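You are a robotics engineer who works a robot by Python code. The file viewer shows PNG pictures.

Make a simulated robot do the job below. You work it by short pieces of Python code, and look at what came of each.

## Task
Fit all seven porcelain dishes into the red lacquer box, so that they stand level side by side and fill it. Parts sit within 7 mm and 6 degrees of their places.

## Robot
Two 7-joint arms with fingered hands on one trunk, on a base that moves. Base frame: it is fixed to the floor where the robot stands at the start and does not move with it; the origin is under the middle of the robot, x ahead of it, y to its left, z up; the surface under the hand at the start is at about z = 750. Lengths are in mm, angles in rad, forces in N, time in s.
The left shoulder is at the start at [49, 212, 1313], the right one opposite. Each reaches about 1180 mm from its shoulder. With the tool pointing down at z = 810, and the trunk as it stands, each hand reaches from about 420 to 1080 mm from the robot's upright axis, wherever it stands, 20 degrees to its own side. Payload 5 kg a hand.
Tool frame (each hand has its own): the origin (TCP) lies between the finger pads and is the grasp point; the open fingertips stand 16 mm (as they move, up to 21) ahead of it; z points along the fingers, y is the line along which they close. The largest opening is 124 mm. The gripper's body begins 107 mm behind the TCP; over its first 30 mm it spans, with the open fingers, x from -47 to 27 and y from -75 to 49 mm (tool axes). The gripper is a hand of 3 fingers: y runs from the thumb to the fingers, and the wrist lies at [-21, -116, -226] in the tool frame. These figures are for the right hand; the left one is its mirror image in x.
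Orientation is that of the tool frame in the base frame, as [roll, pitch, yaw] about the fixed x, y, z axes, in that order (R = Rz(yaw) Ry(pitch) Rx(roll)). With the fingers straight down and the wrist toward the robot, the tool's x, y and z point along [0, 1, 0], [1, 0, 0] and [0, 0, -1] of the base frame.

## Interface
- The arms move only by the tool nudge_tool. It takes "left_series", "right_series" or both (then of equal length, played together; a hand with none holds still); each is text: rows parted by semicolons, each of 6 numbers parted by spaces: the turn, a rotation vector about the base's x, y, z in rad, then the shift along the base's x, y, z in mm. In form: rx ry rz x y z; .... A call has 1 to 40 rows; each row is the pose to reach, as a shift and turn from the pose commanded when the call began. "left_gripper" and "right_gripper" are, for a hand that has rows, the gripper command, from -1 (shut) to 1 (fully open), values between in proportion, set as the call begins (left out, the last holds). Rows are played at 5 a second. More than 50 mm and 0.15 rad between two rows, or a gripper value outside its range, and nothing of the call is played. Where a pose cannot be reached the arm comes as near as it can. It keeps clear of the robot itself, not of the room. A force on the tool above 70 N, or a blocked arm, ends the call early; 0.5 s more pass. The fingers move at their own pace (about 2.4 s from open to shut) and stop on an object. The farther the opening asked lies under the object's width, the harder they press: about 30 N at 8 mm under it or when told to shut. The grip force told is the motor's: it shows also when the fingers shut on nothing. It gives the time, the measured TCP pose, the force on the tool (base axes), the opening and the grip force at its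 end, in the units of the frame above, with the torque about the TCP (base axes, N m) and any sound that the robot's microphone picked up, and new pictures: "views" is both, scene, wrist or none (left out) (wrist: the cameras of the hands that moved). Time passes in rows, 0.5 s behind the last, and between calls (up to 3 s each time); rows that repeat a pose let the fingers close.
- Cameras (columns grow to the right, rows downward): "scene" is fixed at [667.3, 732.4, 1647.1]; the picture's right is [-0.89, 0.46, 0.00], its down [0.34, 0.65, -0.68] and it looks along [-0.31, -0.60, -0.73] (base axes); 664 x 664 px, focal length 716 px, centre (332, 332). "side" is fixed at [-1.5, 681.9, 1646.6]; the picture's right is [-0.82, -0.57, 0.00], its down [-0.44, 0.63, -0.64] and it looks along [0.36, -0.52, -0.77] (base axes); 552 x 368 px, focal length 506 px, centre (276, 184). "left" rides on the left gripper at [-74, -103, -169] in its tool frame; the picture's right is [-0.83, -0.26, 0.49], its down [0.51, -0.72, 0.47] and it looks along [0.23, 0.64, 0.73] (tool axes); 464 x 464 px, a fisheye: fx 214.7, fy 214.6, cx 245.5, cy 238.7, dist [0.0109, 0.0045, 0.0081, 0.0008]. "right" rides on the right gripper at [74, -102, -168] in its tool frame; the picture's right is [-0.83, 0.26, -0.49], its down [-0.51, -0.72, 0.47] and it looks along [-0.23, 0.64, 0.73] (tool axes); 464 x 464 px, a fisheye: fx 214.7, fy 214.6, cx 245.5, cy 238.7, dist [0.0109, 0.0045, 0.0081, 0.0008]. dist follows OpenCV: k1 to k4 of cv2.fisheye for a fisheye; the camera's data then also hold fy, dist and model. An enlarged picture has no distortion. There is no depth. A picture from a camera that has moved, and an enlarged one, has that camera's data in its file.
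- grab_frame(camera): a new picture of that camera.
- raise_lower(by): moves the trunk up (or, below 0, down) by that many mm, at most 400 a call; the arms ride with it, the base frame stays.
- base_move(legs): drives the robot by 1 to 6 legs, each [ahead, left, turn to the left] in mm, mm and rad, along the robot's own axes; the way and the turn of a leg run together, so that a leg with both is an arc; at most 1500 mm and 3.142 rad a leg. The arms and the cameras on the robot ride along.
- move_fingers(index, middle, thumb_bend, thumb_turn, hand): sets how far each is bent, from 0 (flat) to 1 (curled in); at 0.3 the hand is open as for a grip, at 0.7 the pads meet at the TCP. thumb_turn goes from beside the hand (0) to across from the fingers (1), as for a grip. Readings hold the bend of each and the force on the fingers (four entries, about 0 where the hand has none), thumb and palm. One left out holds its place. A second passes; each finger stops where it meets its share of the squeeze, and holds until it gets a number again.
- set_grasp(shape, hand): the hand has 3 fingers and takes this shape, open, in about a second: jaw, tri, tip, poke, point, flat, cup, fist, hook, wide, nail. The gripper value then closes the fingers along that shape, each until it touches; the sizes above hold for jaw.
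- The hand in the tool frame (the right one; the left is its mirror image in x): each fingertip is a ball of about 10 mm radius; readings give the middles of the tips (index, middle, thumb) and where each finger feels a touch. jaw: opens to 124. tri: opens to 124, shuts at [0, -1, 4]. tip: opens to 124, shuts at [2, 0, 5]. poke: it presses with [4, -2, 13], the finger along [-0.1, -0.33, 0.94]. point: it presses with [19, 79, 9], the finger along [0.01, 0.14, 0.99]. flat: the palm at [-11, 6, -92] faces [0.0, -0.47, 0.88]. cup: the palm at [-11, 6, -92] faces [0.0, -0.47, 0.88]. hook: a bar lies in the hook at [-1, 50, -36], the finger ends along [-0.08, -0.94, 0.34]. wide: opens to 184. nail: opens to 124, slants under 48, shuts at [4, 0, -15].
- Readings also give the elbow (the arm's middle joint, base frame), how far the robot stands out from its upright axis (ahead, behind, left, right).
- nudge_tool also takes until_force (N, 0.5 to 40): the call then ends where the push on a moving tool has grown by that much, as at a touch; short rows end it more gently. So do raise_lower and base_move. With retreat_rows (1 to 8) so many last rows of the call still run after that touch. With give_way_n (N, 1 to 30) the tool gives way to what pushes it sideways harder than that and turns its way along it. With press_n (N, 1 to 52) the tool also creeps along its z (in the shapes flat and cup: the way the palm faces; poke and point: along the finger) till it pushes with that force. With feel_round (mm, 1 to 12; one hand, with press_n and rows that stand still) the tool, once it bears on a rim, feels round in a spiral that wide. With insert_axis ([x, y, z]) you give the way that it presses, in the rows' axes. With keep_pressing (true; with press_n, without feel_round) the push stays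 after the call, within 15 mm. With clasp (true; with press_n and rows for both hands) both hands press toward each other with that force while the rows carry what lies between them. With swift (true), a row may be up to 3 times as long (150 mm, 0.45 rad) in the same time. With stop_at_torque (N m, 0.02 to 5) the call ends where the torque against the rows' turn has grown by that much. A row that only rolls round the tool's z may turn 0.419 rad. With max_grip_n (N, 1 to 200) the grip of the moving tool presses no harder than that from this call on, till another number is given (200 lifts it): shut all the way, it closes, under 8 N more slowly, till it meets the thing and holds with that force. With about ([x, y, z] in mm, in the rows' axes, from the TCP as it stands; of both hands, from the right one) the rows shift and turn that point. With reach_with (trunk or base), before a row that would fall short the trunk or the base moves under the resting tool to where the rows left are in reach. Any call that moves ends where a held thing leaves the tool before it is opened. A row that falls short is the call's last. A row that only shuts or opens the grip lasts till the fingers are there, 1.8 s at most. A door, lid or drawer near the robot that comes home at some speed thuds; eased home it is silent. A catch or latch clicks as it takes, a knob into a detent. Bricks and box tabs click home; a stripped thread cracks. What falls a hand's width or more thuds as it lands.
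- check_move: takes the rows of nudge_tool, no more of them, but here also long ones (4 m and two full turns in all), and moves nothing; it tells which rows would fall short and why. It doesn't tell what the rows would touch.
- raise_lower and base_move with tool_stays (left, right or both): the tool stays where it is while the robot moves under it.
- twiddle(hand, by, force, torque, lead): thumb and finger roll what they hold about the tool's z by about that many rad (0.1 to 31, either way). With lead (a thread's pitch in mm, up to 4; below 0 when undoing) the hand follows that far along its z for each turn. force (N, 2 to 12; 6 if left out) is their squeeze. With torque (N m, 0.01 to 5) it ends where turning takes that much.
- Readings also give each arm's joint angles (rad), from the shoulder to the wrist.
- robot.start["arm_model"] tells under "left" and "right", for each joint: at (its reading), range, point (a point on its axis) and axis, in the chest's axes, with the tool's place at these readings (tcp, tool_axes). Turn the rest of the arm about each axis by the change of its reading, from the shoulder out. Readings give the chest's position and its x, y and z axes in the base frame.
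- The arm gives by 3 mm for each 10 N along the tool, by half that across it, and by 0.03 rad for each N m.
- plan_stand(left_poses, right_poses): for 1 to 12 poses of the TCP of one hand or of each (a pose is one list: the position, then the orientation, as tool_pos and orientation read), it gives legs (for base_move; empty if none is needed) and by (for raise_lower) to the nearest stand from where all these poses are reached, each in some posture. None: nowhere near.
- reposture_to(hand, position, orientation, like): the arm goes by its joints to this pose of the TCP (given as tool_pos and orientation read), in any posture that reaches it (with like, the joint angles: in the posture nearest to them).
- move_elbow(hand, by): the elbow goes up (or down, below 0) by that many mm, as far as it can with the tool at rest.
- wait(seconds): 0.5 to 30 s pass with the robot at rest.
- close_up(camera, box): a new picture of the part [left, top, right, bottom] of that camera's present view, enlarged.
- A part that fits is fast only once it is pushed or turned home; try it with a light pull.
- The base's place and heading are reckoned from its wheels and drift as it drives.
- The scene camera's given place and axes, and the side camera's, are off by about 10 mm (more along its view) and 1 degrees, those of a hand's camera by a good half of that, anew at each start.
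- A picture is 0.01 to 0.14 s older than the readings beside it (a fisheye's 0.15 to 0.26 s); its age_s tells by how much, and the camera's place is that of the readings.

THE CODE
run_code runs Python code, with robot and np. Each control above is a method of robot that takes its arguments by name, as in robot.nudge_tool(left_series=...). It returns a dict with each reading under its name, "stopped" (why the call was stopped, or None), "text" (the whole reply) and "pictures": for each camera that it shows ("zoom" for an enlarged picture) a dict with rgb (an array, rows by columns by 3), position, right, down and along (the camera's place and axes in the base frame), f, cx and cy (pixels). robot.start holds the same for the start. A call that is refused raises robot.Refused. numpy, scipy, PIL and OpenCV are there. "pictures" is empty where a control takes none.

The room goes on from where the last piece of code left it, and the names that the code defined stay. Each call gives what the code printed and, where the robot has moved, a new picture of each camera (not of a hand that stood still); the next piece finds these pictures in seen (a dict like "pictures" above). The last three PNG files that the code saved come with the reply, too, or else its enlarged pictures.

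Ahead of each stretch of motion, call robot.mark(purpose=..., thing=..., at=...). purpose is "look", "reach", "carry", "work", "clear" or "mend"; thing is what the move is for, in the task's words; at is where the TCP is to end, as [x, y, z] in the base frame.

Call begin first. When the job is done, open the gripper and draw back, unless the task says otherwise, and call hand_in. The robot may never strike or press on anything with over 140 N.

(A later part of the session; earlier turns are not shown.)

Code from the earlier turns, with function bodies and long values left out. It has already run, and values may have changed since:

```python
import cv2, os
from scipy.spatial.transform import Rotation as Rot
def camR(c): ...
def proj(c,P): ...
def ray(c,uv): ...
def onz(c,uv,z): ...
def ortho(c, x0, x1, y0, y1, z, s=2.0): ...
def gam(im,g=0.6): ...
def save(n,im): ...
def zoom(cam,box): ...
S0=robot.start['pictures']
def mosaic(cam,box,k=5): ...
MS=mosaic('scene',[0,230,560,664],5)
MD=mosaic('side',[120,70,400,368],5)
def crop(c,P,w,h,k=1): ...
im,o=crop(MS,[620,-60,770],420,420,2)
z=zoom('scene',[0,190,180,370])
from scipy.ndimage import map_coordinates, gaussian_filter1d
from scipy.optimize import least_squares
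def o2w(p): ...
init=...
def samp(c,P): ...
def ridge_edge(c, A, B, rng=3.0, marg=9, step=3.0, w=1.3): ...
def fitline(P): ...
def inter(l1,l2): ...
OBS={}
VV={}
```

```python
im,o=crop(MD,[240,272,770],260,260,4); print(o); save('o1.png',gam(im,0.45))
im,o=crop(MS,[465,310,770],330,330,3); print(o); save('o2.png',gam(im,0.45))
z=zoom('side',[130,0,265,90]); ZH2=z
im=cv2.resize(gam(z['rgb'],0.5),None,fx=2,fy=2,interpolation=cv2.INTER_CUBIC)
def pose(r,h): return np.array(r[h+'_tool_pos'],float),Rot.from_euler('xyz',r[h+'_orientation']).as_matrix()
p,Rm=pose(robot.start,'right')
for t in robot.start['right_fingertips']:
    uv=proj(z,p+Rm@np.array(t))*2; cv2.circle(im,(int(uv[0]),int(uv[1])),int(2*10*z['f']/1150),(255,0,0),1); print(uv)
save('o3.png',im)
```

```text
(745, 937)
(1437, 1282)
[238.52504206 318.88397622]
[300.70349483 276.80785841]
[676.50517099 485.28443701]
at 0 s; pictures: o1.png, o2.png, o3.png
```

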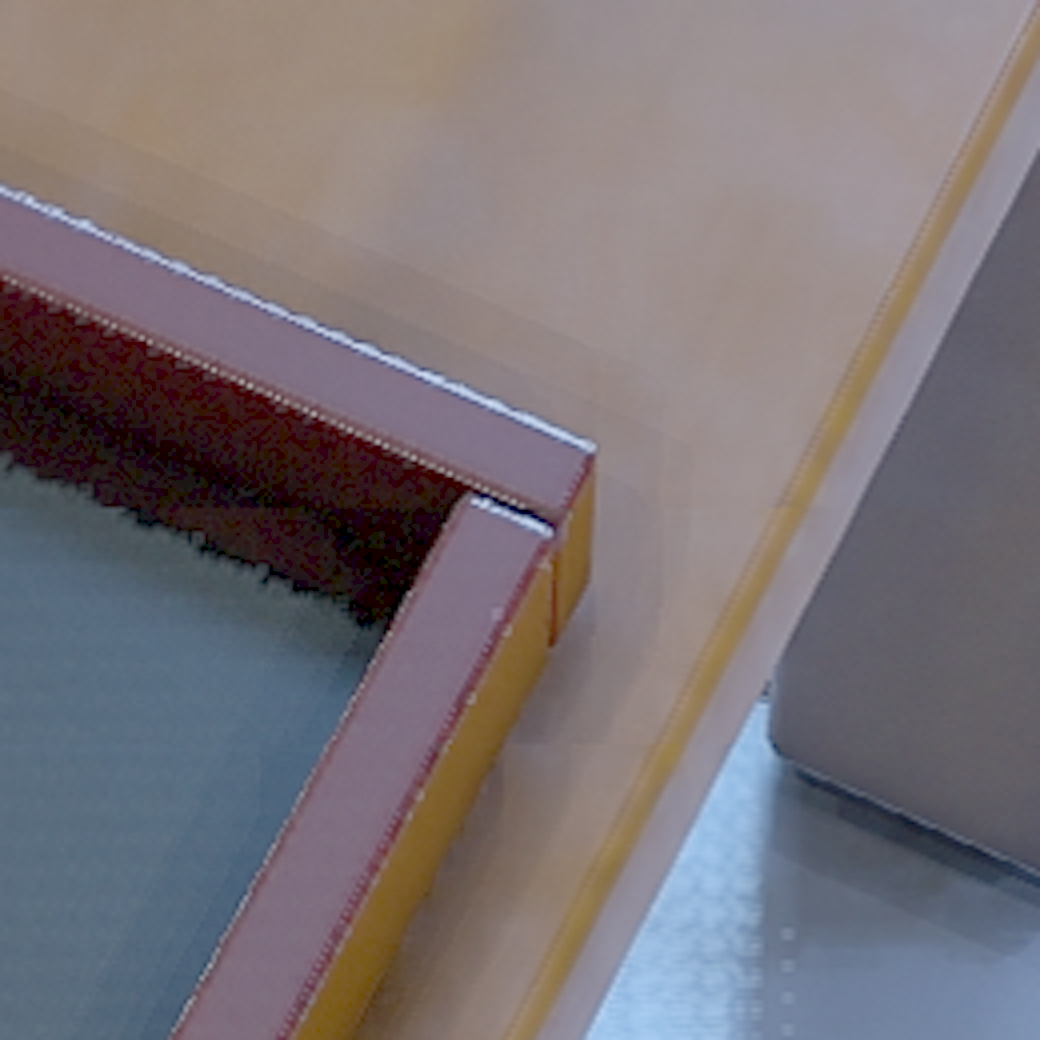

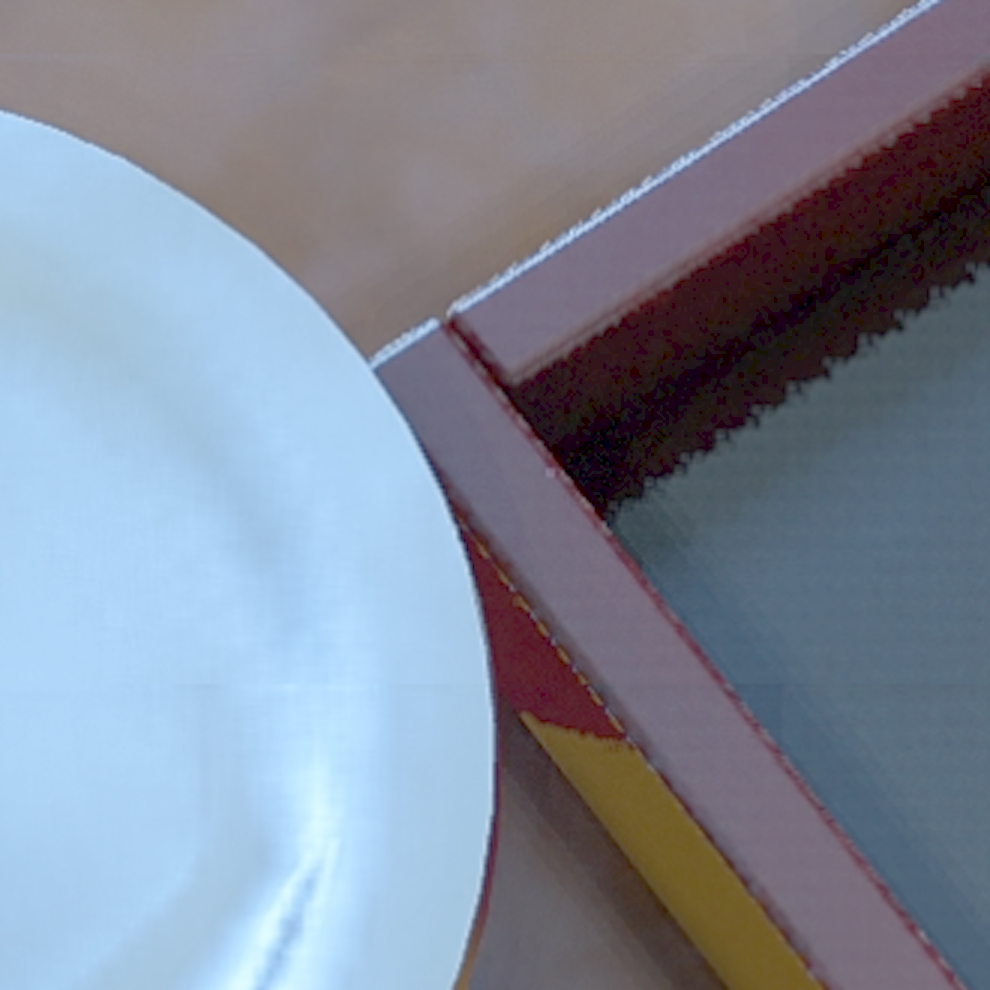

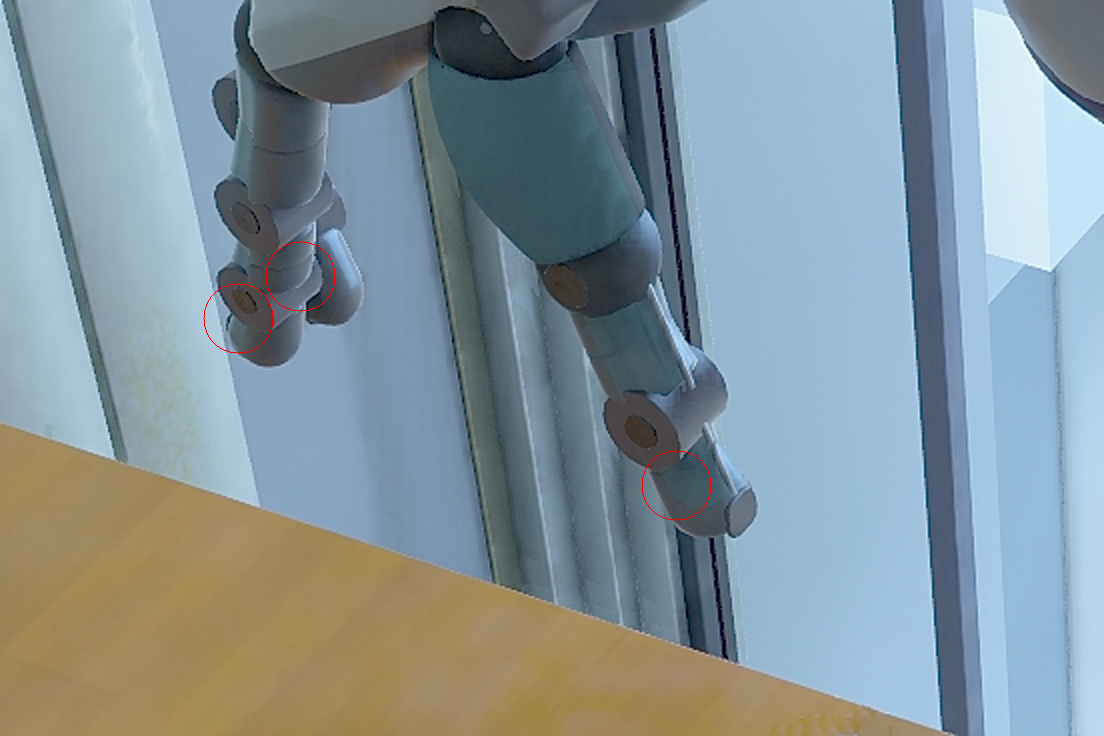

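```python
def tipsview(z,r,h,k=1.5,off=(0,0)):
    im=cv2.resize(gam(z['rgb'],0.5),None,fx=k,fy=k,interpolation=cv2.INTER_CUBIC)
    p,Rm=pose(r,h)
    for t in r[h+'_fingertips']:
        P=p+Rm@np.array(t); uv=proj(z,P)*k+np.array(off); cv2.circle(im,(int(uv[0]),int(uv[1])),int(k*10*z['f']/np.linalg.norm(P-z['position'])),(255,0,0),1); print(uv)
    return im
ZH3=zoom('scene',[0,250,150,400]); save('o1.png',tipsview(ZH3,robot.start,'right'))
ZR=zoom('right',[180,190,370,380]); print({a:b for a,b in ZR.items() if a!='rgb'}); save('o2.png',tipsview(ZR,robot.start,'right',2))
ZL=zoom('left',[120,190,310,380]); save('o3.png',tipsview(ZL,robot.start,'left',2))
```

```text
[ 71.36658716 684.68938092]
[ 40.5684666 600.6067683]
[830.38116491 385.2127059 ]
{'position': array([ 575.9,  118.2, 1171. ]), 'right': array([ 0.2614, -0.8304,  0.4921]), 'down': array([-0.7219, -0.5066, -0.4713]), 'along': array([ 0.6407, -0.2321, -0.7319]), 'f': 405.6, 'cx': 149.4, 'cy': 106.0, 'age_s': 0.222}
[345.06585271 178.73770435]
[407.92620681 218.82819255]
[225.09778634 701.20842232]
[591.06461115 171.87691519]
[531.66849433 215.62033771]
[714.60146874 681.45894297]
at 0 s; pictures: o1.png, o2.png, o3.png
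```

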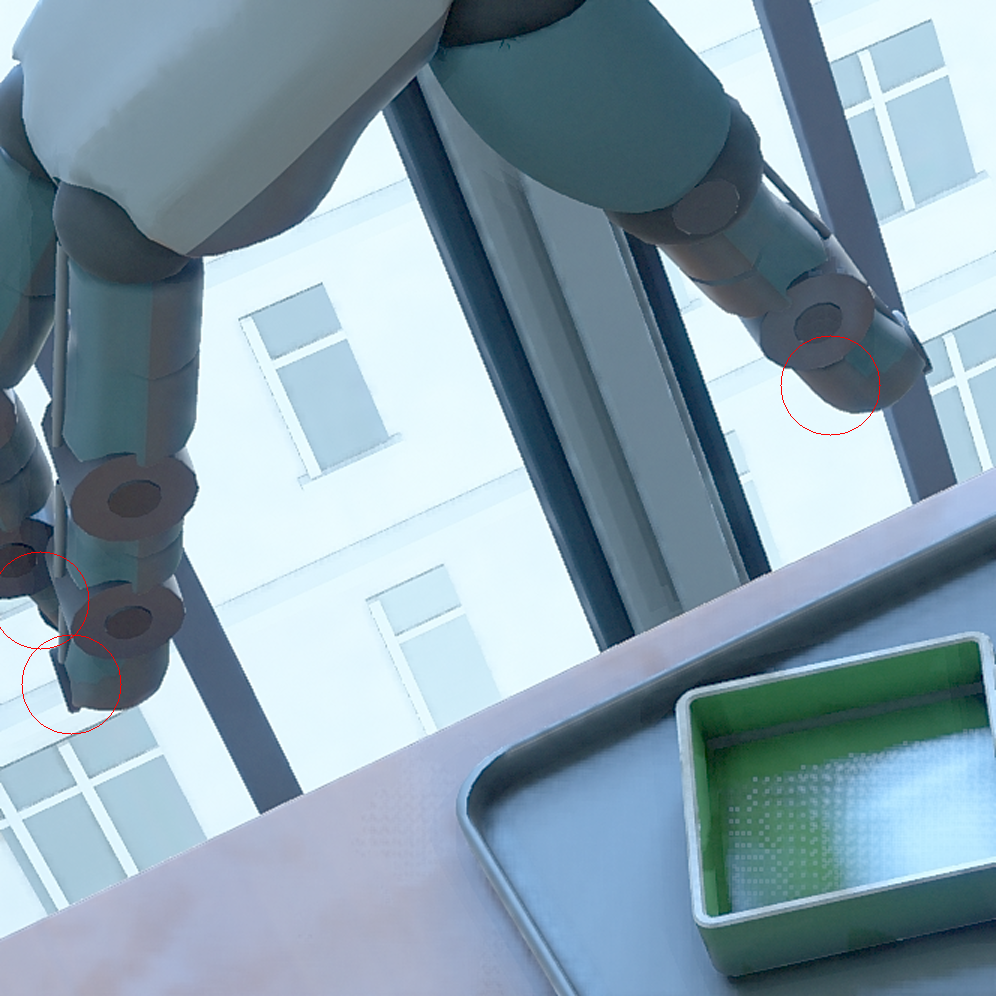

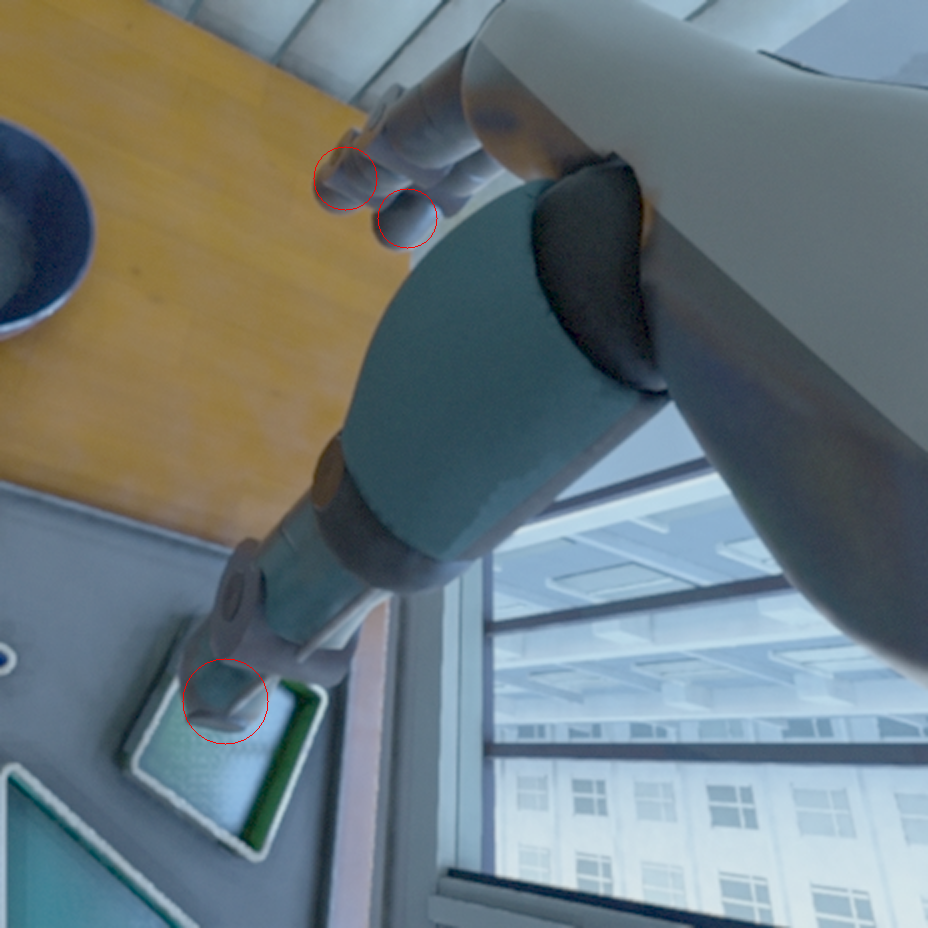

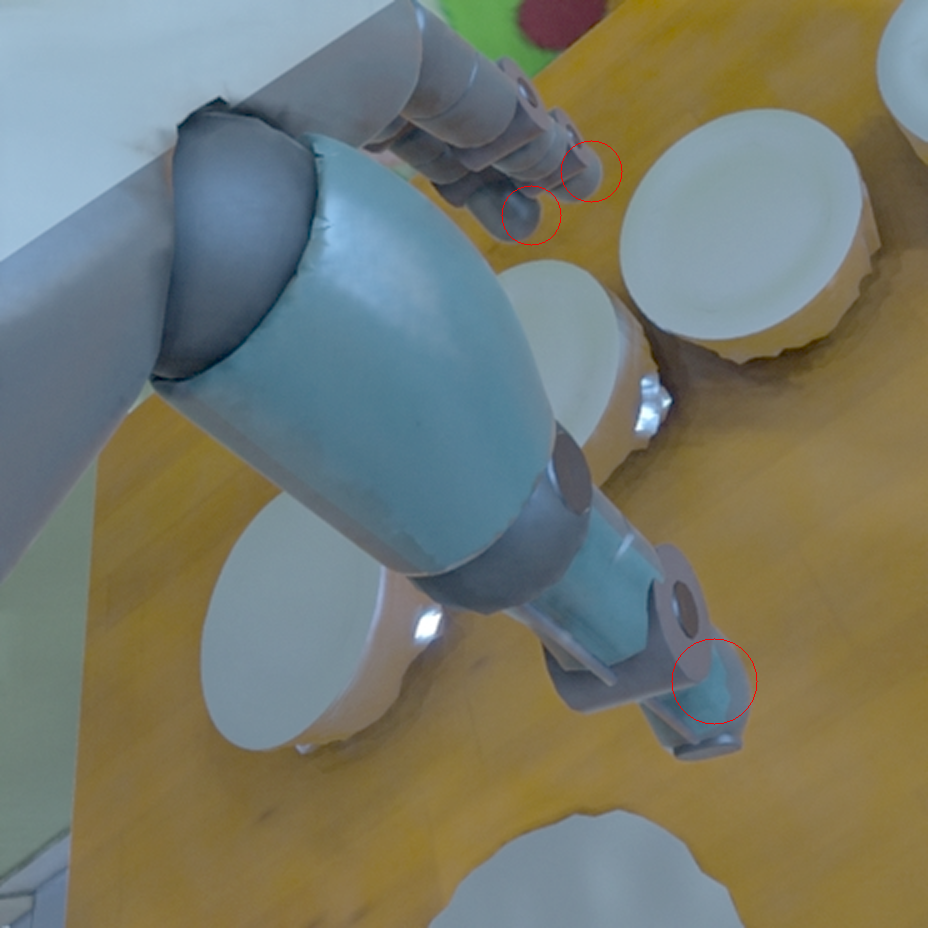

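```python
def strip(c,A,B,half=14,s=8,sl=2):
    A=np.array(A,float);B=np.array(B,float);Ln=np.linalg.norm(B-A);e=(B-A)/Ln;n=np.cross([0,0,1],e);n/=np.linalg.norm(n)
    ts=np.arange(0,Ln,1/sl); ds=np.arange(-half,half,1/s)
    return np.clip(samp(c,A+ts[None,:,None]*e+ds[:,None,None]*n),0,255).astype(np.uint8)
def b2w(p,z=775): return np.array([520-p[1]/3,560-p[0]/3,z])
# inner edges, counter-clockwise seen from above: n points into the box
BE={('scene','far'):(b2w((771,180)),b2w((210,257))),('scene','right'):(b2w((868,845)),b2w((771,180))),('scene','near'):(b2w((400,908)),b2w((868,845))),
('side','far'):(b2w((762,168)),b2w((295,236))),('side','right'):(b2w((857,826)),b2w((762,168))),('side','near'):(b2w((320,903)),b2w((857,826))),('side','left'):(b2w((148,575)),b2w((165,695)))}
rows=[]
for (cn,k),(A,B) in BE.items():
    im=gam(strip(MS if cn=='scene' else MD,A,B),0.5); im=cv2.resize(im,(460,im.shape[0])); 
    im[112,::8]=(0,255,0); im[112-64,::8]=(0,255,0); cv2.putText(im,cn+' '+k,(5,215),0,0.6,(255,255,255)); rows.append(im)
rows.append(np.zeros_like(rows[0]))
save('o1.png',np.hstack([np.vstack(rows[:4]),np.vstack(rows[4:])]))
```

```text
at 0 s; pictures: o1.png
```

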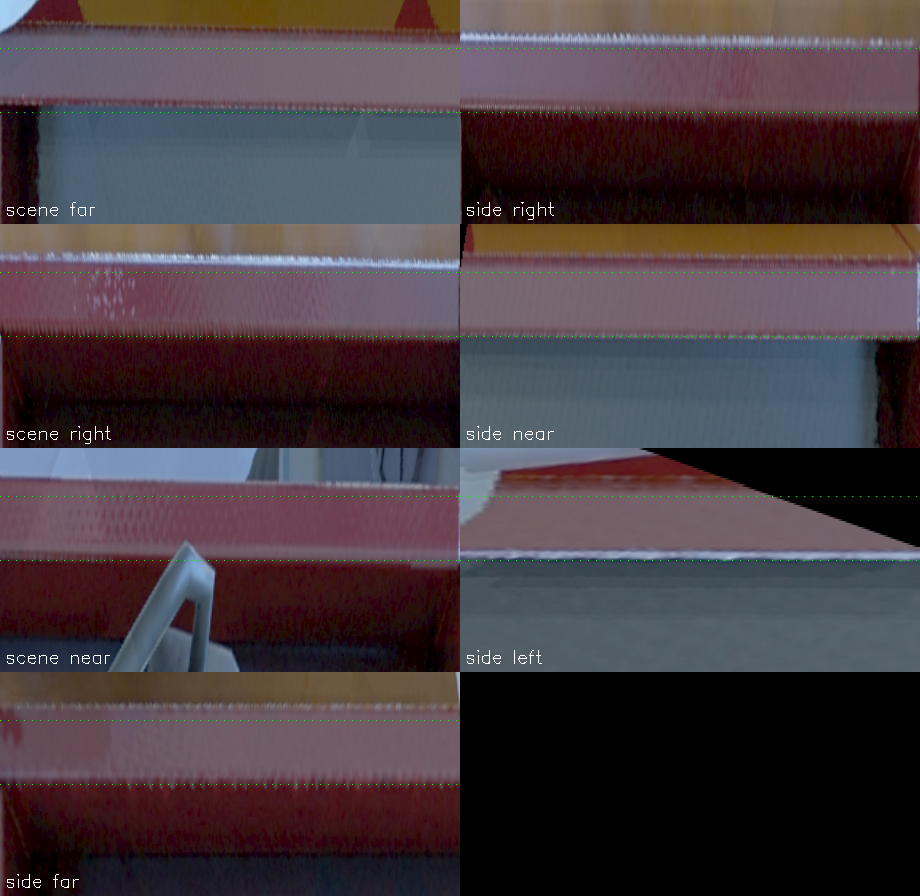

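```python
SQ2=np.sqrt(2)
def ideal(d,a):
    # ccw polygons about centroid
    k=d[0] if d not in('sq','pa','me') else d
    if k=='sq': V=np.array([[0,0],[1,0],[1,1],[0,1]])*a
    elif k=='pa': V=np.array([[0,0],[1,0],[2,1],[1,1]])*a*np.array([PAS,1]); V=V if PAS>0 else V[::-1]
    else:
        l={'b':2,'me':SQ2,'s':1}[k]*a; V=np.array([[0,0],[l,0],[0,l]])
    V=V.astype(float); return V-V.mean(0)
def lines(V,inset=0):
    E=np.roll(V,-1,0)-V; E/=np.linalg.norm(E,axis=1)[:,None]; N=np.stack([-E[:,1],E[:,0]],1)
    return N,(N*V).sum(1)+inset   # inward normals, offset
def insetpoly(V,c):
    N,o=lines(V,c); return np.array([np.linalg.solve(N[[i-1,i]],o[[i-1,i]]) for i in range(len(V))])
def R2(t): return np.array([[np.cos(t),-np.sin(t)],[np.sin(t),np.cos(t)]])
def poly(d,q,a,c=0): return insetpoly(ideal(d,a),c)@R2(q[2]).T+q[:2]
def area(V): return 0.5*np.sum(V[:,0]*np.roll(V[:,1],-1)-V[:,1]*np.roll(V[:,0],-1))
def fitpose(d,W,a=77.3,c=2.2):
    W=W if area(W)>0 else W[::-1]; M=insetpoly(ideal(d,a),c); best=None
    for s in range(len(W)):
        Ws=np.roll(W,s,0); A=M-M.mean(0);B=Ws-Ws.mean(0)
        t=np.arctan2((A[:,0]*B[:,1]-A[:,1]*B[:,0]).sum(),(A*B).sum()); p=Ws.mean(0)-R2(t)@M.mean(0)
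        e=np.abs(M@R2(t).T+p-Ws).max()
        if best is None or e<best[0]-0.5: best=(e,np.array([*p,t]))
    return best
for PAS in (1,-1): print(PAS,fitpose('pa',VV['scene','pa']))
PAS=1 if (lambda:0)() is None else PAS
```

```text
1 (np.float64(0.5330156564220658), array([583.05371793, 113.53162439,  -1.6866991 ]))
-1 (np.float64(28.04923483865113), array([583.05371793, 113.53162439,  -0.90272021]))
at 0 s; pictures: none, as the robot has not moved
```

```python
PAS=1
DN=['bA','bB','me','sq','pa','sA','sB']
Q0={d:fitpose(d,VV['scene',d])[1] for d in DN}
def corr(c,k):
    # k: rotvec in camera axes, shift in camera axes
    Rc=camR(c); Rn=Rot.from_rotvec(k[:3]).as_matrix()@Rc
    o=dict(c); o['right'],o['down'],o['along']=Rn; o['position']=np.array(c['position'])+k[3:6]@Rc; return o
def geo(c): return {a:b for a,b in c.items() if a not in('rgb','fl')}
# line observations: (camname, cam, uv, object, edge, sigma)
LO=[]
for (cn,d,i),uv in OBS.items():
    c=MS if cn=='scene' else MD
    P=onz(c,uv,775)[:,:2]; N,o=lines(poly(d,Q0[d],77.3,2.2)); j=np.abs(P@N.T-o).mean(0).argmin()
    l=fitline(P); e=np.array([-l[1][1],l[1][0]]); t=(P-l[0])@e
    ends=np.array([[*(l[0]+e*tt),775] for tt in (t.min(),t.max())])
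    LO.append((cn,geo(c),proj(c,ends),d,j,0.3))
BI={'near':0,'right':None}
boxrows={('scene','far'):(65,73.5),('scene','right'):(69,77.5),('scene','near'):(69.5,78.5),('side','far'):(70,73.5),('side','right'):(72,78.5),('side','near'):(71,75),('side','left'):(70.5,72.5)}
EI={'right':0,'far':1,'left':2,'near':3}
for (cn,k),(A,B) in BE.items():
    c=MS if cn=='scene' else MD; e=(B-A)/np.linalg.norm(B-A); n=np.cross([0,0,1],e); r=boxrows[cn,k]
    LO.append((cn,geo(c),proj(c,np.array([A+n*(r[0]-112)/8,B+n*(r[1]-112)/8])),'box',EI[k],0.3))
def l2w(p): return [720-p[1]/2,760-p[0]/2,775]
LO.append(('left',geo(S0['left']),proj(S0['left'],np.array([l2w((470,546)),l2w((860,486))])),'box',1,1.0))
LO.append(('left',geo(S0['left']),proj(S0['left'],np.array([l2w((452,570)),l2w((487,800))])),'box',2,1.0))
# right hand camera, start picture
cR=S0['right']
def r2w(p): p=np.array(p,float); return np.stack([800-p[:,1]/1.4,650-p[:,0]/1.4],-1)
ini=dict(pa=[(760,229),(856,242),(744,329),(653,317)],me=[(669,440),(775,358),(754,547)],bA=[(1059,345),(867,286),(999,532)])
for d,p in ini.items():
    V=r2w(p)
    for i in range(len(V)):
        P,wd,q=ridge_edge(cR,[*V[i],775],[*V[(i+1)%len(V)],775],rng=3,w=2.0,marg=14)
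        l=fitline(P); e=np.array([-l[1][1],l[1][0]]); t=(P[:,:2]-l[0])@e
        ends=np.array([[*(l[0]+e*tt),775] for tt in (t.min(),t.max())])
        N,o=lines(poly(d,Q0[d]+np.array([18,-2,0]),77.3,2.2)); j=np.abs(ends[:,:2]@N.T-o).mean(0).argmin()
        LO.append(('right',geo(cR),proj(cR,ends),d,j,0.7))
PO=[]
def addtips(cn,z,r,h,uvs,k,sig=1.0):
    p,Rm=pose(r,h)
    for t,uv in zip(r[h+'_fingertips'],uvs):
        if uv is not None: PO.append((cn,geo(z),np.array(uv)/k,p+Rm@np.array(t),sig))
addtips('side',ZH2,robot.start,'right',[(267,333),(330,293),(708,501)],2)
addtips('scene',ZH3,robot.start,'right',[(115,660),None,(868,361)],1.5)
addtips('right',ZR,robot.start,'right',[(343,181),(405,220),(221,688)],2)
addtips('left',ZL,robot.start,'left',[(571,173),(510,212),(701,700)],2)
CN=['scene','side','right','left']
def boxpoly(b,c=0): return insetpoly(np.array([[-1,-1],[1,-1],[1,1],[-1,1]])*b[3:5]/2,c)@R2(b[2]).T+b[:2]
def unpack(x):
    K={cn:x[6*i:6*i+6] for i,cn in enumerate(CN)}; Q={d:x[24+3*i:27+3*i] for i,d in enumerate(DN)}
    return K,Q,x[45],x[46],x[47],x[48:53],x[53]
def resid(x,split=False):
    K,Q,a,cc,zr,b,zb=unpack(x); r=[]
    for cn,c,uv,d,j,s in LO:
        if d=='box': N,o=lines(boxpoly(b,-5)); z=zb
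        else: N,o=lines(poly(d,Q[d],a,cc)); z=zr
        r.append((onz(corr(c,K[cn]),uv,z)[:,:2]@N[j]-o[j])/s)
    r2=[]
    for cn,c,uv,P,s in PO:
        c2=corr(c,K[cn]); r2.append((proj(c2,P)-uv)/c['f']*np.linalg.norm(P-c2['position'])/s)
    pr=[K[cn]/(np.array([.012,.012,.012,7,7,12])*(1 if cn in('scene','side') else .55)) for cn in CN]
    pr.append([(zr-776)/4,(b[3]-b[4])/0.5])
    if split: return r,r2,pr
    return np.concatenate(r+r2+pr)
x0=np.concatenate([np.zeros(24)]+[Q0[d] for d in DN]+[[77.3,2.2,775],[335,400,0.145*-1,222,222],[772]])
x0[50]=0.145
sol=least_squares(resid,x0,loss='soft_l1',x_scale='jac'); X=sol.x
K,Q,A_,C_,ZRIM,BOX,ZBOX=unpack(X)
np.set_printoptions(suppress=True,precision=3,linewidth=150)
sd=np.sqrt(np.diag(np.linalg.inv(sol.jac.T@sol.jac)))
print(sol.cost); print(K); print(Q); print(A_,C_,ZRIM,BOX,ZBOX); print('sd',sd[24:27],sd[45:])
r,r2,pr=resid(X,True); print([ (o[0],o[3],o[4],np.round(v,1)) for o,v in zip(LO,r) if np.abs(v).max()>1.6]); print(r2,pr)
```

```text
29.3024254995622
{'scene': array([ 0.008,  0.012, -0.007,  3.574, -0.565,  1.576]), 'side': array([-0.001,  0.006, -0.003, -3.26 , -3.582,  7.022]), 'right': array([ 0.005,  0.013, -0.005,  3.816, -2.723, -8.105]), 'left': array([ 0.001, -0.015,  0.   ,  1.865, -0.263,  5.984])}
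{'bA': array([514.795, -44.403,   1.28 ]), 'bB': array([366.598,  24.763,  -1.426]), 'me': array([470.186, 131.173,  -2.471]), 'sq': array([630.349, -62.842,  -1.773]), 'pa': array([595.268, 116.561,  -1.688]), 'sA': array([344.136, 143.636,   0.757]), 'sB': array([ 382.836, -122.621,   -2.037])}
77.01441063744822 2.104284851961024 775.0277649603883 [349.002 401.087   0.145 220.231 220.159] 777.8734058637135
sd [0.871 1.418 0.003] [0.445 0.153 1.546 1.375 1.627 0.003 0.877 0.891 1.621]
[('scene', 'sq', np.int64(3), array([-0.4,  1.7])), ('scene', 'me', np.int64(1), array([-1.8, -0.8])), ('scene', 'sA', np.int64(1), array([-1.8,  0.4])), ('scene', 'sB', np.int64(2), array([ 1. , -2.6])), ('side', 'bB', np.int64(2), array([ 2.2, -0.5]))]
[array([-0.066, -0.   ]), array([-0.302, -0.762]), array([-0.125, -0.693]), array([0.542, 0.568]), array([ 0.313, -0.506]), array([-0.27 ,  0.846]), array([-0.393,  0.654]), array([ 0.639, -0.81 ]), array([ 0.333, -0.607]), array([0.406, 1.214]), array([-1.103, -0.159])] [array([ 0.699,  1.003, -0.606,  0.511, -0.081,  0.131]), array([-0.064,  0.496, -0.284, -0.466, -0.512,  0.585]), array([ 0.825,  1.969, -0.767,  0.991, -0.707, -1.228]), array([ 0.133, -2.199,  0.004,  0.485, -0.068,  0.907]), [np.float64(-0.24305875990293657), np.float64(0.1435805135184296)]]
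at 0 s; pictures: none, as the robot has not moved
```

```python
AM=robot.start['arm_model']
CH_P=np.array(robot.start['chest position']); CH_R=np.array(robot.start['chest axes']).T
def rodr(a,t):
    Kx=np.array([[0,-a[2],a[1]],[a[2],0,-a[0]],[-a[1],a[0],0]]); return np.eye(3)+np.sin(t)*Kx+(1-np.cos(t))*Kx@Kx
AMn={h:dict(at=np.array(m['at']),rng=np.array(m['range']),pt=np.array(m['point']),ax=np.array(m['axis'])/np.linalg.norm(m['axis'],axis=1)[:,None],tcp=np.array(m['tcp']),ta=Rot.from_matrix(np.array(m['tool_axes']).T).as_matrix()) for h,m in AM.items()}
def fk(h,q,chp=None,chr_=None):
    m=AMn[h]; Rm=(CH_R if chr_ is None else chr_).copy(); p=(CH_P if chp is None else chp).copy(); pts=[];axs=[]
    for i in range(7):
        pts.append(Rm@m['pt'][i]+p); axs.append(Rm@m['ax'][i])
        Ri=rodr(m['ax'][i],q[i]-m['at'][i]); p=p+Rm@(m['pt'][i]-Ri@m['pt'][i]); Rm=Rm@Ri
    return Rm@m['tcp']+p,Rm@m['ta'],np.array(pts),np.array(axs)
def Rdown(psi):
    # psi: heading of tool y (thumb->fingers)
    y=np.array([np.cos(psi),np.sin(psi),0]); z=np.array([0,0,-1.]); return np.stack([np.cross(y,z),y,z],1)
def ik(h,p,Rm,q0,it=60,chp=None):
    m=AMn[h]; q=np.array(q0,float); lo,hi=m['rng'].T; mid=(lo+hi)/2; hw=(hi-lo)/2
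    for k in range(it):
        pp,RR,pts,axs=fk(h,q,chp)
        e=np.concatenate([(p-pp)/300,Rot.from_matrix(Rm@RR.T).as_rotvec()])
        J=np.vstack([np.cross(axs,pp-pts).T/300,axs.T]); Ji=J.T@np.linalg.inv(J@J.T+1e-3*np.eye(6))
        u=(q-mid)/hw; g=-u**7*0.4*(k<it-8)
        dq=Ji@e+(np.eye(7)-Ji@J)@g; dq*=min(1,0.3/max(np.abs(dq).max(),1e-9)); q=np.clip(q+dq,lo+0.02,hi-0.02)
    pp,RR,pts,axs=fk(h,q,chp)
    return q,np.linalg.norm(p-pp)+300*Rot.from_matrix(Rm@RR.T).magnitude(),np.minimum(q-lo,hi-q).min(),pts
print(fk('left',robot.start['left_joint angles'])[::2],Rdown(0))
for h in ('left','right'):
  for nm,p in [('box',BOX[:2]),('boxNR',[280,320]),('boxFL',[420,480])]+[(d,Q[d][:2]) for d in DN]:
    s={}
    for sg in (1,-1):
        q=np.array(robot.start[h+'_joint angles'])
        for a in range(0,sg*200,sg*20):
            q,e,mg,pts=ik(h,np.array([*p,775]),Rdown(np.radians(a)),q,40); s[a]=('%4.1f'%mg if e<2 else '   x')
    print(h,'%6s'%nm,' '.join(s[a] for a in sorted(s)))
print(' '*11,' '.join('%4d'%a for a in sorted(s)))
```

```text
(array([559.879, 610.897, 969.24 ]), array([[  48.75 ,  128.8  , 1313.214],
       [  48.75 ,  212.6  , 1313.214],
       [  38.938,  318.906, 1217.247],
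       [  48.57 ,  578.594, 1003.07 ],
       [ 181.137,  615.643, 1051.251],
       [ 444.386,  632.591, 1194.839],
       [ 477.458,  632.518, 1150.893]])) [[-0.  1.  0.]
 [ 1.  0.  0.]
 [ 0.  0. -1.]]
left    box  0.4  0.5  0.5  0.5  0.5  0.4  0.4  0.3  0.2  0.2  0.1  0.1  0.1  0.1  0.2  0.1    x    x    x
left  boxNR  0.3  0.3  0.3  0.3  0.3  0.2  0.2  0.1  0.1    x    x    x    x  0.0  0.1  0.1    x    x    x
left  boxFL  0.4  0.4  0.5  0.6  0.7  0.7  0.6  0.5  0.4  0.3  0.3  0.3  0.3  0.3  0.2  0.1  0.1    x    x
left     bA  0.5  0.6  0.7  0.8  0.7  0.6  0.5  0.4  0.4  0.4  0.3  0.2  0.1  0.0    x    x    x    x    x
left     bB  0.6  0.5  0.5  0.4  0.3  0.2  0.2  0.1  0.1  0.1  0.2  0.2  0.2  0.1    x    x    x    x    x
left     me  0.5  0.6  0.7  0.6  0.5  0.4  0.3  0.3  0.2  0.2  0.2  0.3  0.2  0.1  0.0    x    x    x    x
left     sq  0.4  0.5  0.6  0.7  0.8  0.9  0.8  0.7  0.7  0.5  0.4  0.2  0.1  0.0    x    x    x    x    x
left     pa  0.4  0.5  0.6  0.7  0.8  0.7  0.6  0.5  0.5  0.5  0.5  0.4  0.2  0.1  0.0    x    x    x    x
left     sA  0.4  0.4  0.4  0.3  0.3  0.2  0.1  0.1  0.0  0.0  0.0  0.1  0.1  0.2  0.1    x    x    x    x
left     sB  0.6  0.7  0.6  0.5  0.5  0.4  0.3  0.3  0.3  0.3  0.3  0.2  0.1    x    x    x    x    x    x
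right    box    x    x    x    x    x    x    x    x    x  0.1  0.2  0.3  0.3  0.4  0.4  0.3  0.2  0.1  0.0
right  boxNR    x    x    x    x    x    x    x    x  0.1  0.2  0.3  0.4  0.4  0.5  0.5  0.5  0.4  0.3  0.2
right  boxFL    x    x    x    x    x    x    x    x    x    x  0.1  0.1  0.2  0.2  0.2  0.1  0.0    x    x
right     bA    x    x    x    x    x  0.1  0.2  0.3  0.4  0.3  0.3  0.4  0.4  0.5  0.6  0.7  0.7  0.6  0.5
right     bB    x    x    x    x    x  0.0  0.1  0.3  0.2  0.2  0.2  0.2  0.2  0.3  0.3  0.4  0.5  0.6  0.6
right     me    x    x    x    x    x    x  0.0  0.2  0.3  0.4  0.4  0.4  0.5  0.5  0.6  0.7  0.7  0.6  0.5
right     sq    x    x    x    x    x  0.1  0.2  0.3  0.4  0.6  0.6  0.6  0.7  0.8  0.9  0.7  0.6  0.5  0.4
right     pa    x    x    x    x    x    x  0.1  0.2  0.3  0.4  0.6  0.7  0.7  0.8  0.8  0.7  0.6  0.5  0.4
right     sA    x    x    x    x    x    x  0.0  0.1  0.3  0.3  0.3  0.3  0.3  0.3  0.4  0.5  0.6  0.7  0.6
right     sB    x    x    x    x  0.0  0.1  0.2  0.1  0.1  0.1  0.1  0.1  0.2  0.3  0.3  0.4  0.5  0.5  0.5
            -180 -160 -140 -120 -100  -80  -60  -40  -20    0   20   40   60   80  100  120  140  160  180
at 0 s; pictures: none, as the robot has not moved
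```

```python
CMD={h:pose(robot.start,h) for h in ('left','right')}
def rowstr(h,poses):
    p0,R0=CMD[h]
    return '; '.join(' '.join('%.4f'%v for v in Rot.from_matrix(Rm@R0.T).as_rotvec())+' '+' '.join('%.2f'%v for v in (np.array(p)-p0)) for p,Rm in poses)
def chk(h,poses,**k):
    try: r=robot.check_move(**{h+'_series':rowstr(h,poses)},**k); return r['text']
    except robot.Refused as e: return 'REFUSED '+str(e)
rd=lambda a:Rdown(np.radians(a))
for nm,p in [('centre',BOX[:2]),('NR',[280,320]),('FL',[420,480]),('NL',[270,470]),('FR',[440,330])]:
    for a in (30,60,90,120,150):
        print(nm,a,chk('right',[([470,130,850],rd(min(a,90))),([*p,850],rd(a)),([*p,780],rd(a))])[:260])
```

```text
centre 30 every row is in reach
right fingertips at the last pose, as now bent (base frame): [[406.0, 445.0, 777.0], [419.0, 423.0, 776.0], [287.0, 365.0, 779.0]]
centre 60 every row is in reach
right fingertips at the last pose, as now bent (base frame): [[377.0, 467.0, 777.0], [399.0, 456.0, 776.0], [313.0, 339.0, 779.0]]
centre 90 every row is in reach
right fingertips at the last pose, as now bent (base frame): [[340.0, 472.0, 777.0], [365.0, 473.0, 776.0], [349.0, 329.0, 779.0]]
centre 120 every row is in reach
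right fingertips at the last pose, as now bent (base frame): [[306.0, 458.0, 777.0], [327.0, 472.0, 776.0], [385.0, 339.0, 779.0]]
centre 150 every row is in reach
right fingertips at the last pose, as now bent (base frame): [[283.0, 429.0, 777.0], [295.0, 451.0, 776.0], [411.0, 365.0, 779.0]]
NR 30 every row is in reach
right fingertips at the last pose, as now bent (base frame): [[337.0, 363.0, 777.0], [350.0, 342.0, 776.0], [218.0, 284.0, 779.0]]
NR 60 every row is in reach
right fingertips at the last pose, as now bent (base frame): [[308.0, 386.0, 777.0], [330.0, 375.0, 776.0], [244.0, 258.0, 779.0]]
NR 90 every row is in reach
right fingertips at the last pose, as now bent (base frame): [[271.0, 391.0, 777.0], [296.0, 392.0, 776.0], [280.0, 248.0, 779.0]]
NR 120 every row is in reach
right fingertips at the last pose, as now bent (base frame): [[237.0, 377.0, 777.0], [258.0, 390.0, 776.0], [316.0, 258.0, 779.0]]
NR 150 every row is in reach
right fingertips at the last pose, as now bent (base frame): [[214.0, 348.0, 777.0], [226.0, 370.0, 776.0], [342.0, 284.0, 779.0]]
FL 30 every row is in reach
right fingertips at the last pose, as now bent (base frame): [[477.0, 523.0, 777.0], [490.0, 502.0, 776.0], [358.0, 444.0, 779.0]]
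FL 60 every row is in reach
right fingertips at the last pose, as now bent (base frame): [[448.0, 546.0, 777.0], [470.0, 535.0, 776.0], [384.0, 418.0, 779.0]]
FL 90 every row is in reach
right fingertips at the last pose, as now bent (base frame): [[411.0, 551.0, 777.0], [436.0, 552.0, 776.0], [420.0, 408.0, 779.0]]
FL 120 every row is in reach
right fingertips at the last pose, as now bent (base frame): [[377.0, 537.0, 777.0], [398.0, 550.0, 776.0], [456.0, 418.0, 779.0]]
FL 150 right hand would fall short: row 3 (row 3: joint 2 at its end (1 is at the shoulder); short by 59.0 mm and 0.0 rad; the last pose is in reach with the trunk moved by -50.0 mm; with reach_with the robot looks for a place from which the rows are in reach)
right 
NL 30 every row is in reach
right fingertips at the last pose, as now bent (base frame): [[327.0, 513.0, 777.0], [340.0, 492.0, 776.0], [208.0, 434.0, 779.0]]
NL 60 every row is in reach
right fingertips at the last pose, as now bent (base frame): [[298.0, 536.0, 777.0], [320.0, 525.0, 776.0], [234.0, 408.0, 779.0]]
NL 90 every row is in reach
right fingertips at the last pose, as now bent (base frame): [[261.0, 541.0, 777.0], [286.0, 542.0, 776.0], [270.0, 398.0, 779.0]]
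NL 120 every row is in reach
right fingertips at the last pose, as now bent (base frame): [[227.0, 527.0, 777.0], [248.0, 540.0, 776.0], [306.0, 408.0, 779.0]]
NL 150 every row is in reach
right fingertips at the last pose, as now bent (base frame): [[204.0, 498.0, 777.0], [216.0, 520.0, 776.0], [332.0, 434.0, 779.0]]
FR 30 every row is in reach
right fingertips at the last pose, as now bent (base frame): [[497.0, 373.0, 777.0], [510.0, 352.0, 776.0], [378.0, 294.0, 779.0]]
FR 60 every row is in reach
right fingertips at the last pose, as now bent (base frame): [[468.0, 396.0, 777.0], [490.0, 385.0, 776.0], [404.0, 268.0, 779.0]]
FR 90 every row is in reach
right fingertips at the last pose, as now bent (base frame): [[431.0, 401.0, 777.0], [456.0, 402.0, 776.0], [440.0, 258.0, 779.0]]
FR 120 every row is in reach
right fingertips at the last pose, as now bent (base frame): [[397.0, 387.0, 777.0], [418.0, 400.0, 776.0], [476.0, 268.0, 779.0]]
FR 150 every row is in reach
right fingertips at the last pose, as now bent (base frame): [[374.0, 358.0, 777.0], [386.0, 380.0, 776.0], [502.0, 294.0, 779.0]]
at 0 s; pictures: scene, side
```

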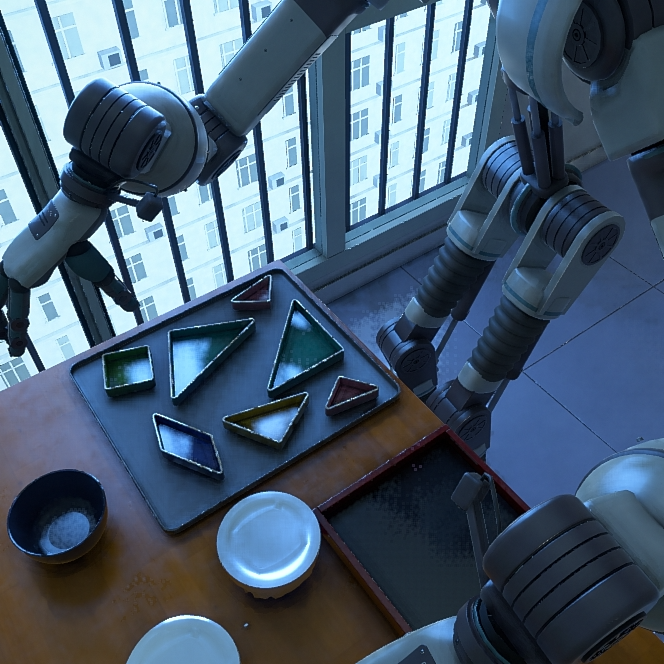

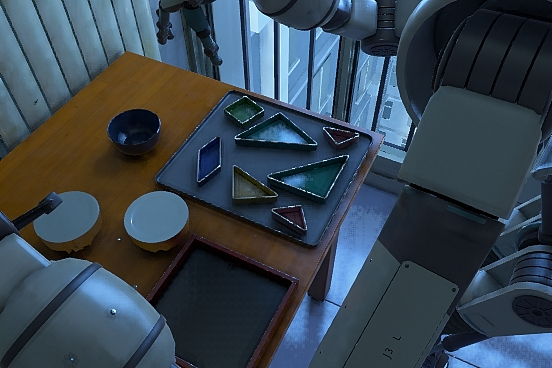

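```python
cS=corr(S0['scene'],K['scene']); cD=corr(S0['side'],K['side'])
print('floor edge',onz(cS,np.array([[330,291],[400,262],[480,200.]]),0))
SLOT=dict(T1=[(0,0),(4,0),(2,2)],T2=[(0,0),(2,2),(0,4)],M=[(4,4),(2,4),(4,2)],Sq=[(2,2),(3,1),(4,2),(3,3)],S1=[(4,0),(4,2),(3,1)],S2=[(2,2),(3,3),(1,3)],P=[(0,4),(1,3),(3,3),(2,4)])
KIND=dict(T1=['bA','bB'],T2=['bA','bB'],M=['me'],Sq=['sq'],S1=['sA','sB'],S2=['sA','sB'],P=['pa'])
def slotpoly(s,k,b=None,a=None):
    b=BOX if b is None else b; a=A_ if a is None else a
    return (np.array(SLOT[s],float)-2)*a/SQ2@R2(b[2]+k*np.pi/2).T+b[:2]
def slotposes(s,k,d):
    W=slotpoly(s,k); M=ideal(d,A_); out=[]
    for sh in range(len(W)):
        Ws=np.roll(W,sh,0); Aa=M; B=Ws-Ws.mean(0)
        t=np.arctan2((Aa[:,0]*B[:,1]-Aa[:,1]*B[:,0]).sum(),(Aa*B).sum()); p=Ws.mean(0)
        if np.abs(M@R2(t).T+p-Ws).max()<0.5: out.append(np.array([*p,t]))
    return out
wrap=lambda a,lo=-90:(a-lo)%360+lo
def inside(V,p): N,o=lines(V); return (N@p-o).min()
def neigh(s,k,p):
    for s2 in SLOT:
        if s2!=s and inside(slotpoly(s2,k),p)>0: return s2
    return 'wall'
for k in range(4):
    print('k',k)
    for s in SLOT:
        for d in KIND[s]:
            o=[]
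            for qt in slotposes(s,k,d):
                V0=poly(d,Q[d],A_); V1=poly(d,qt,A_); N0,_=lines(V0); N1,_=lines(V1)
                for j in range(len(V0)):
                    for sg in (1,-1):   # 1: thumb inside
                        a0=wrap(np.degrees(np.arctan2(*(-sg*N0[j])[::-1]))); a1=wrap(np.degrees(np.arctan2(*(-sg*N1[j])[::-1])))
                        A,B=V1[j],V1[(j+1)%len(V1)]
                        nb='/'.join(dict.fromkeys(neigh(s,k,A+(B-A)*t-N1[j]*5) for t in (.3,.7)))
                        if -45<=a0<=190 and 5<=a1<=160: o.append('e%d%s %s %d>%d'%(j,'i' if sg>0 else 'o',nb,a0,a1))
            print('  ',s,d,' | '.join(o))
```

```text
floor edge [[ -81.142 -772.17     0.   ]
 [-355.562 -784.951    0.   ]
 [-792.923 -937.945    0.   ]]
k 0
   T1 bA e0i T2 -16>143
   T1 bB e0i T2 188>143 | e1o wall 143>98 | e2i S1/Sq 98>53
   T2 bA e0i S2/P -16>53 | e2o T1 73>143
   T2 bB e0i S2/P 188>53 | e1o wall 143>8
   M me e0i wall 128>98 | e1o P/Sq 83>53 | e2i wall 38>8
   Sq sq e0o T1 -11>53 | e1o S1 78>143 | e2i M -11>53 | e3i S2 78>143 | e0i S2 168>143 | e1o T1 78>53 | e2o S1 168>143 | e3i M 78>53 | e0i M 168>53 | e2o T1 168>53 | e0o S1 -11>143 | e2i S2 -11>143
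   S1 sA e0o T1 133>53 | e1i wall 88>8
   S1 sB e0o T1 -26>53 | e2i Sq 63>143
   S2 sA e0o Sq 133>143 | e1i P 88>98 | e2o T2 43>53
   S2 sB e0o Sq -26>143
   P pa e0o T2 -6>53 | e1o S2 38>98 | e2i M -6>53 | e3i wall 38>98 | e0i M 173>53 | e2o T2 173>53
k 1
   T1 bA e0o T2 163>53 | e1i wall 118>8
   T1 bB e0o T2 8>53 | e1i wall -36>8 | e2i S1/Sq 98>143
   T2 bA e0i S2/P -16>143
   T2 bB e0i S2/P 188>143 | e1o wall 143>98 | e2i T1 98>53
   M me e1o P/Sq 83>143 | e2i wall 38>98
   Sq sq e0o T1 -11>143 | e2i M -11>143 | e0o S2 -11>53 | e1o T1 78>143 | e2i S1 -11>53 | e3i M 78>143 | e0i M 168>143 | e1o S2 78>53 | e2o T1 168>143 | e3i S1 78>53 | e0i S1 168>53 | e2o S2 168>53
   S1 sA e0o T1 133>143 | e1i wall 88>98 | e2o Sq 43>53
   S1 sB e0o T1 -26>143
   S2 sA e2o T2 43>143
   S2 sB e0i Sq 153>53 | e1o P 108>8
   P pa e0o T2 -6>143 | e2i M -6>143 | e0i M 173>143 | e1o wall 38>8 | e2o T2 173>143 | e3i S2 38>8
k 2
   T1 bA e0o T2 163>143 | e1i wall 118>98 | e2o S1/Sq 73>53
   T1 bB e0o T2 8>143 | e1i wall -36>98
   T2 bA e0o S2/P 163>53 | e1i wall 118>8
   T2 bB e0o S2/P 8>53 | e1i wall -36>8 | e2i T1 98>143
   M me 
   Sq sq e0i T1 168>53 | e2o M 168>53 | e0o S2 -11>143 | e2i S1 -11>143 | e0o M -11>53 | e1o S2 78>143 | e2i T1 -11>53 | e3i S1 78>143 | e0i S1 168>143 | e1o M 78>53 | e2o S2 168>143 | e3i T1 78>53
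   S1 sA e2o Sq 43>143
   S1 sB e0i T1 153>53 | e1o wall 108>8
   S2 sA 
   S2 sB e0i Sq 153>143 | e1o P 108>98 | e2i T2 63>53
   P pa e0i T2 173>53 | e2o M 173>53 | e0o M -6>53 | e1o wall 38>98 | e2i T2 -6>53 | e3i S2 38>98
k 3
   T1 bA e0i T2 -16>53 | e2o S1/Sq 73>143
   T1 bB e0i T2 188>53 | e1o wall 143>8
   T2 bA e0o S2/P 163>143 | e1i wall 118>98 | e2o T1 73>53
   T2 bB e0o S2/P 8>143 | e1i wall -36>98
   M me e0i wall 128>8
   Sq sq e0i T1 168>143 | e1o S1 78>53 | e2o M 168>143 | e3i S2 78>53 | e0i S2 168>53 | e2o S1 168>53 | e0o M -11>143 | e2i T1 -11>143 | e0o S1 -11>53 | e1o M 78>143 | e2i S2 -11>53 | e3i T1 78>143
   S1 sA 
   S1 sB e0i T1 153>143 | e1o wall 108>98 | e2i Sq 63>53
   S2 sA e0o Sq 133>53 | e1i P 88>8
   S2 sB e0o Sq -26>53 | e2i T2 63>143
   P pa e0i T2 173>143 | e1o S2 38>8 | e2o M 173>143 | e3i wall 38>8 | e0o M -6>143 | e2i T2 -6>143
at 0 s; pictures: none, as the robot has not moved
```

```python
cMS=corr(MS,K['scene']); cMD=corr(MD,K['side'])
rows=[]
for c in (cMS,cMD):
    row=[]
    for d,j in [('sq',0),('sq',1),('sq',2),('sq',3),('me',0),('me',1),('me',2),('sB',1)]:
        V=poly(d,Q[d],A_,C_); A,B=V[j],V[(j+1)%len(V)]; e=(B-A)/np.linalg.norm(B-A)
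        im=strip(c,[*(A+10*e),ZRIM],[*(B-10*e),ZRIM],half=20,s=10); m=np.median(im,1)
        if d in('sq','me') and j<2: print(d,j,m[170:231:4].astype(int).T)
        im=cv2.resize(gam(im),(130,400)); im[200,::6]=(255,0,0); im[185,::12]=(255,0,0); im[215,::12]=(255,0,0); row.append(im)
    rows.append(np.hstack(row))
save('o1.png',np.vstack(rows))
def vstrip(c,A,B,z0,z1,s=10):
    A=np.array(A);B=np.array(B); ts=np.linspace(0,1,260); zs=np.arange(z1,z0,-1/s)
    P=np.zeros((len(zs),len(ts),3)); P[...,:2]=A+(B-A)*ts[:,None]; P[...,2]=zs[:,None]
    return np.clip(samp(c,P),0,255).astype(np.uint8)
rows=[]
for c in (cMS,cMD):
    row=[]
    for d in ('sq','bA'):
        for off in (0.6,3.6):
            V=poly(d,Q[d],A_,off); N,o=lines(V); sc=(N@(c['position'][:2]-V.mean(0)))*(1 if off>2 else -1); j=sc.argmax()
            im=gam(vstrip(c,V[j],V[(j+1)%len(V)],ZRIM-32,ZRIM+5),0.5); im[50::50,::10]=(255,0,0); row.append(im)
    rows.append(np.hstack(row))
save('o2.png',np.vstack(rows))
```

```text
sq 0 [[ 22  30  32  35  72  88 126 139 135 138 107  78  81  78  76  78]
 [ 40  46  50  56  98 124 175 197 195 194 159 130 143 145 146 148]
 [ 63  66  69  76 123 158 221 249 249 244 201 176 207 217 220 224]]
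sq 1 [[ 42  40  37  55 101 126 129 124  87  56  53  46  24  11   9   9]
 [ 74  75  74  94 141 169 171 163 123  85  80  73  53  44  44  44]
 [120 121 121 142 187 212 212 198 150 101  87  73  44  26  21  20]]
me 0 [[ 34  34  34  40  52  59  93 106 130 110 101  91  77  79  79  80]
 [ 41  41  41  48  64  75 120 146 179 160 146 133 121 123 123 124]
 [ 43  42  41  49  69  86 140 179 225 205 187 172 172 178 180 179]]
me 1 [[ 47  47  45  43  55 100 126 118  97  71  57  57  52  50  50  49]
 [ 81  81  79  78  93 142 172 159 128  92  73  68  59  52  50  49]
 [127 126 123 121 136 185 218 196 151 101  75  61  39  21  12   9]]
sq 0 [[ 15  13  17  35  63  82  87  95 108 115 108  82  48  31  30  33]
 [ 37  36  40  57  86 106 113 123 138 146 140 112  82  66  66  68]
 [ 29  30  38  60  95 121 132 147 163 171 164 133  95  77  76  78]]
sq 1 [[ 24  25  23  19  28  61 104 131 132 116  86  56  43  34  20  12]
 [ 40  42  41  40  49  86 135 163 164 148 115  83  69  60  49  42]
 [ 61  63  64  62  71 113 166 194 193 171 132  93  70  54  35  23]]
me 0 [[ 32  31  35  48  54  58  80 102 103  98  77  53  53  61  62  62]
 [ 33  33  39  55  65  71  97 123 126 120  96  70  65  71  72  73]
 [ 18  20  29  51  67  78 108 138 144 137 108  77  66  67  66  66]]
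me 1 [[ 41  41  39  35  36  64 101 114 108  99  74  53  49  48  49  50]
 [ 66  65  64  61  63  93 134 146 137 122  91  64  56  52  50  50]
 [ 97  97  95  92  95 123 166 175 159 136  97  61  43  28  17  11]]
at 0 s; pictures: o1.png, o2.png
```

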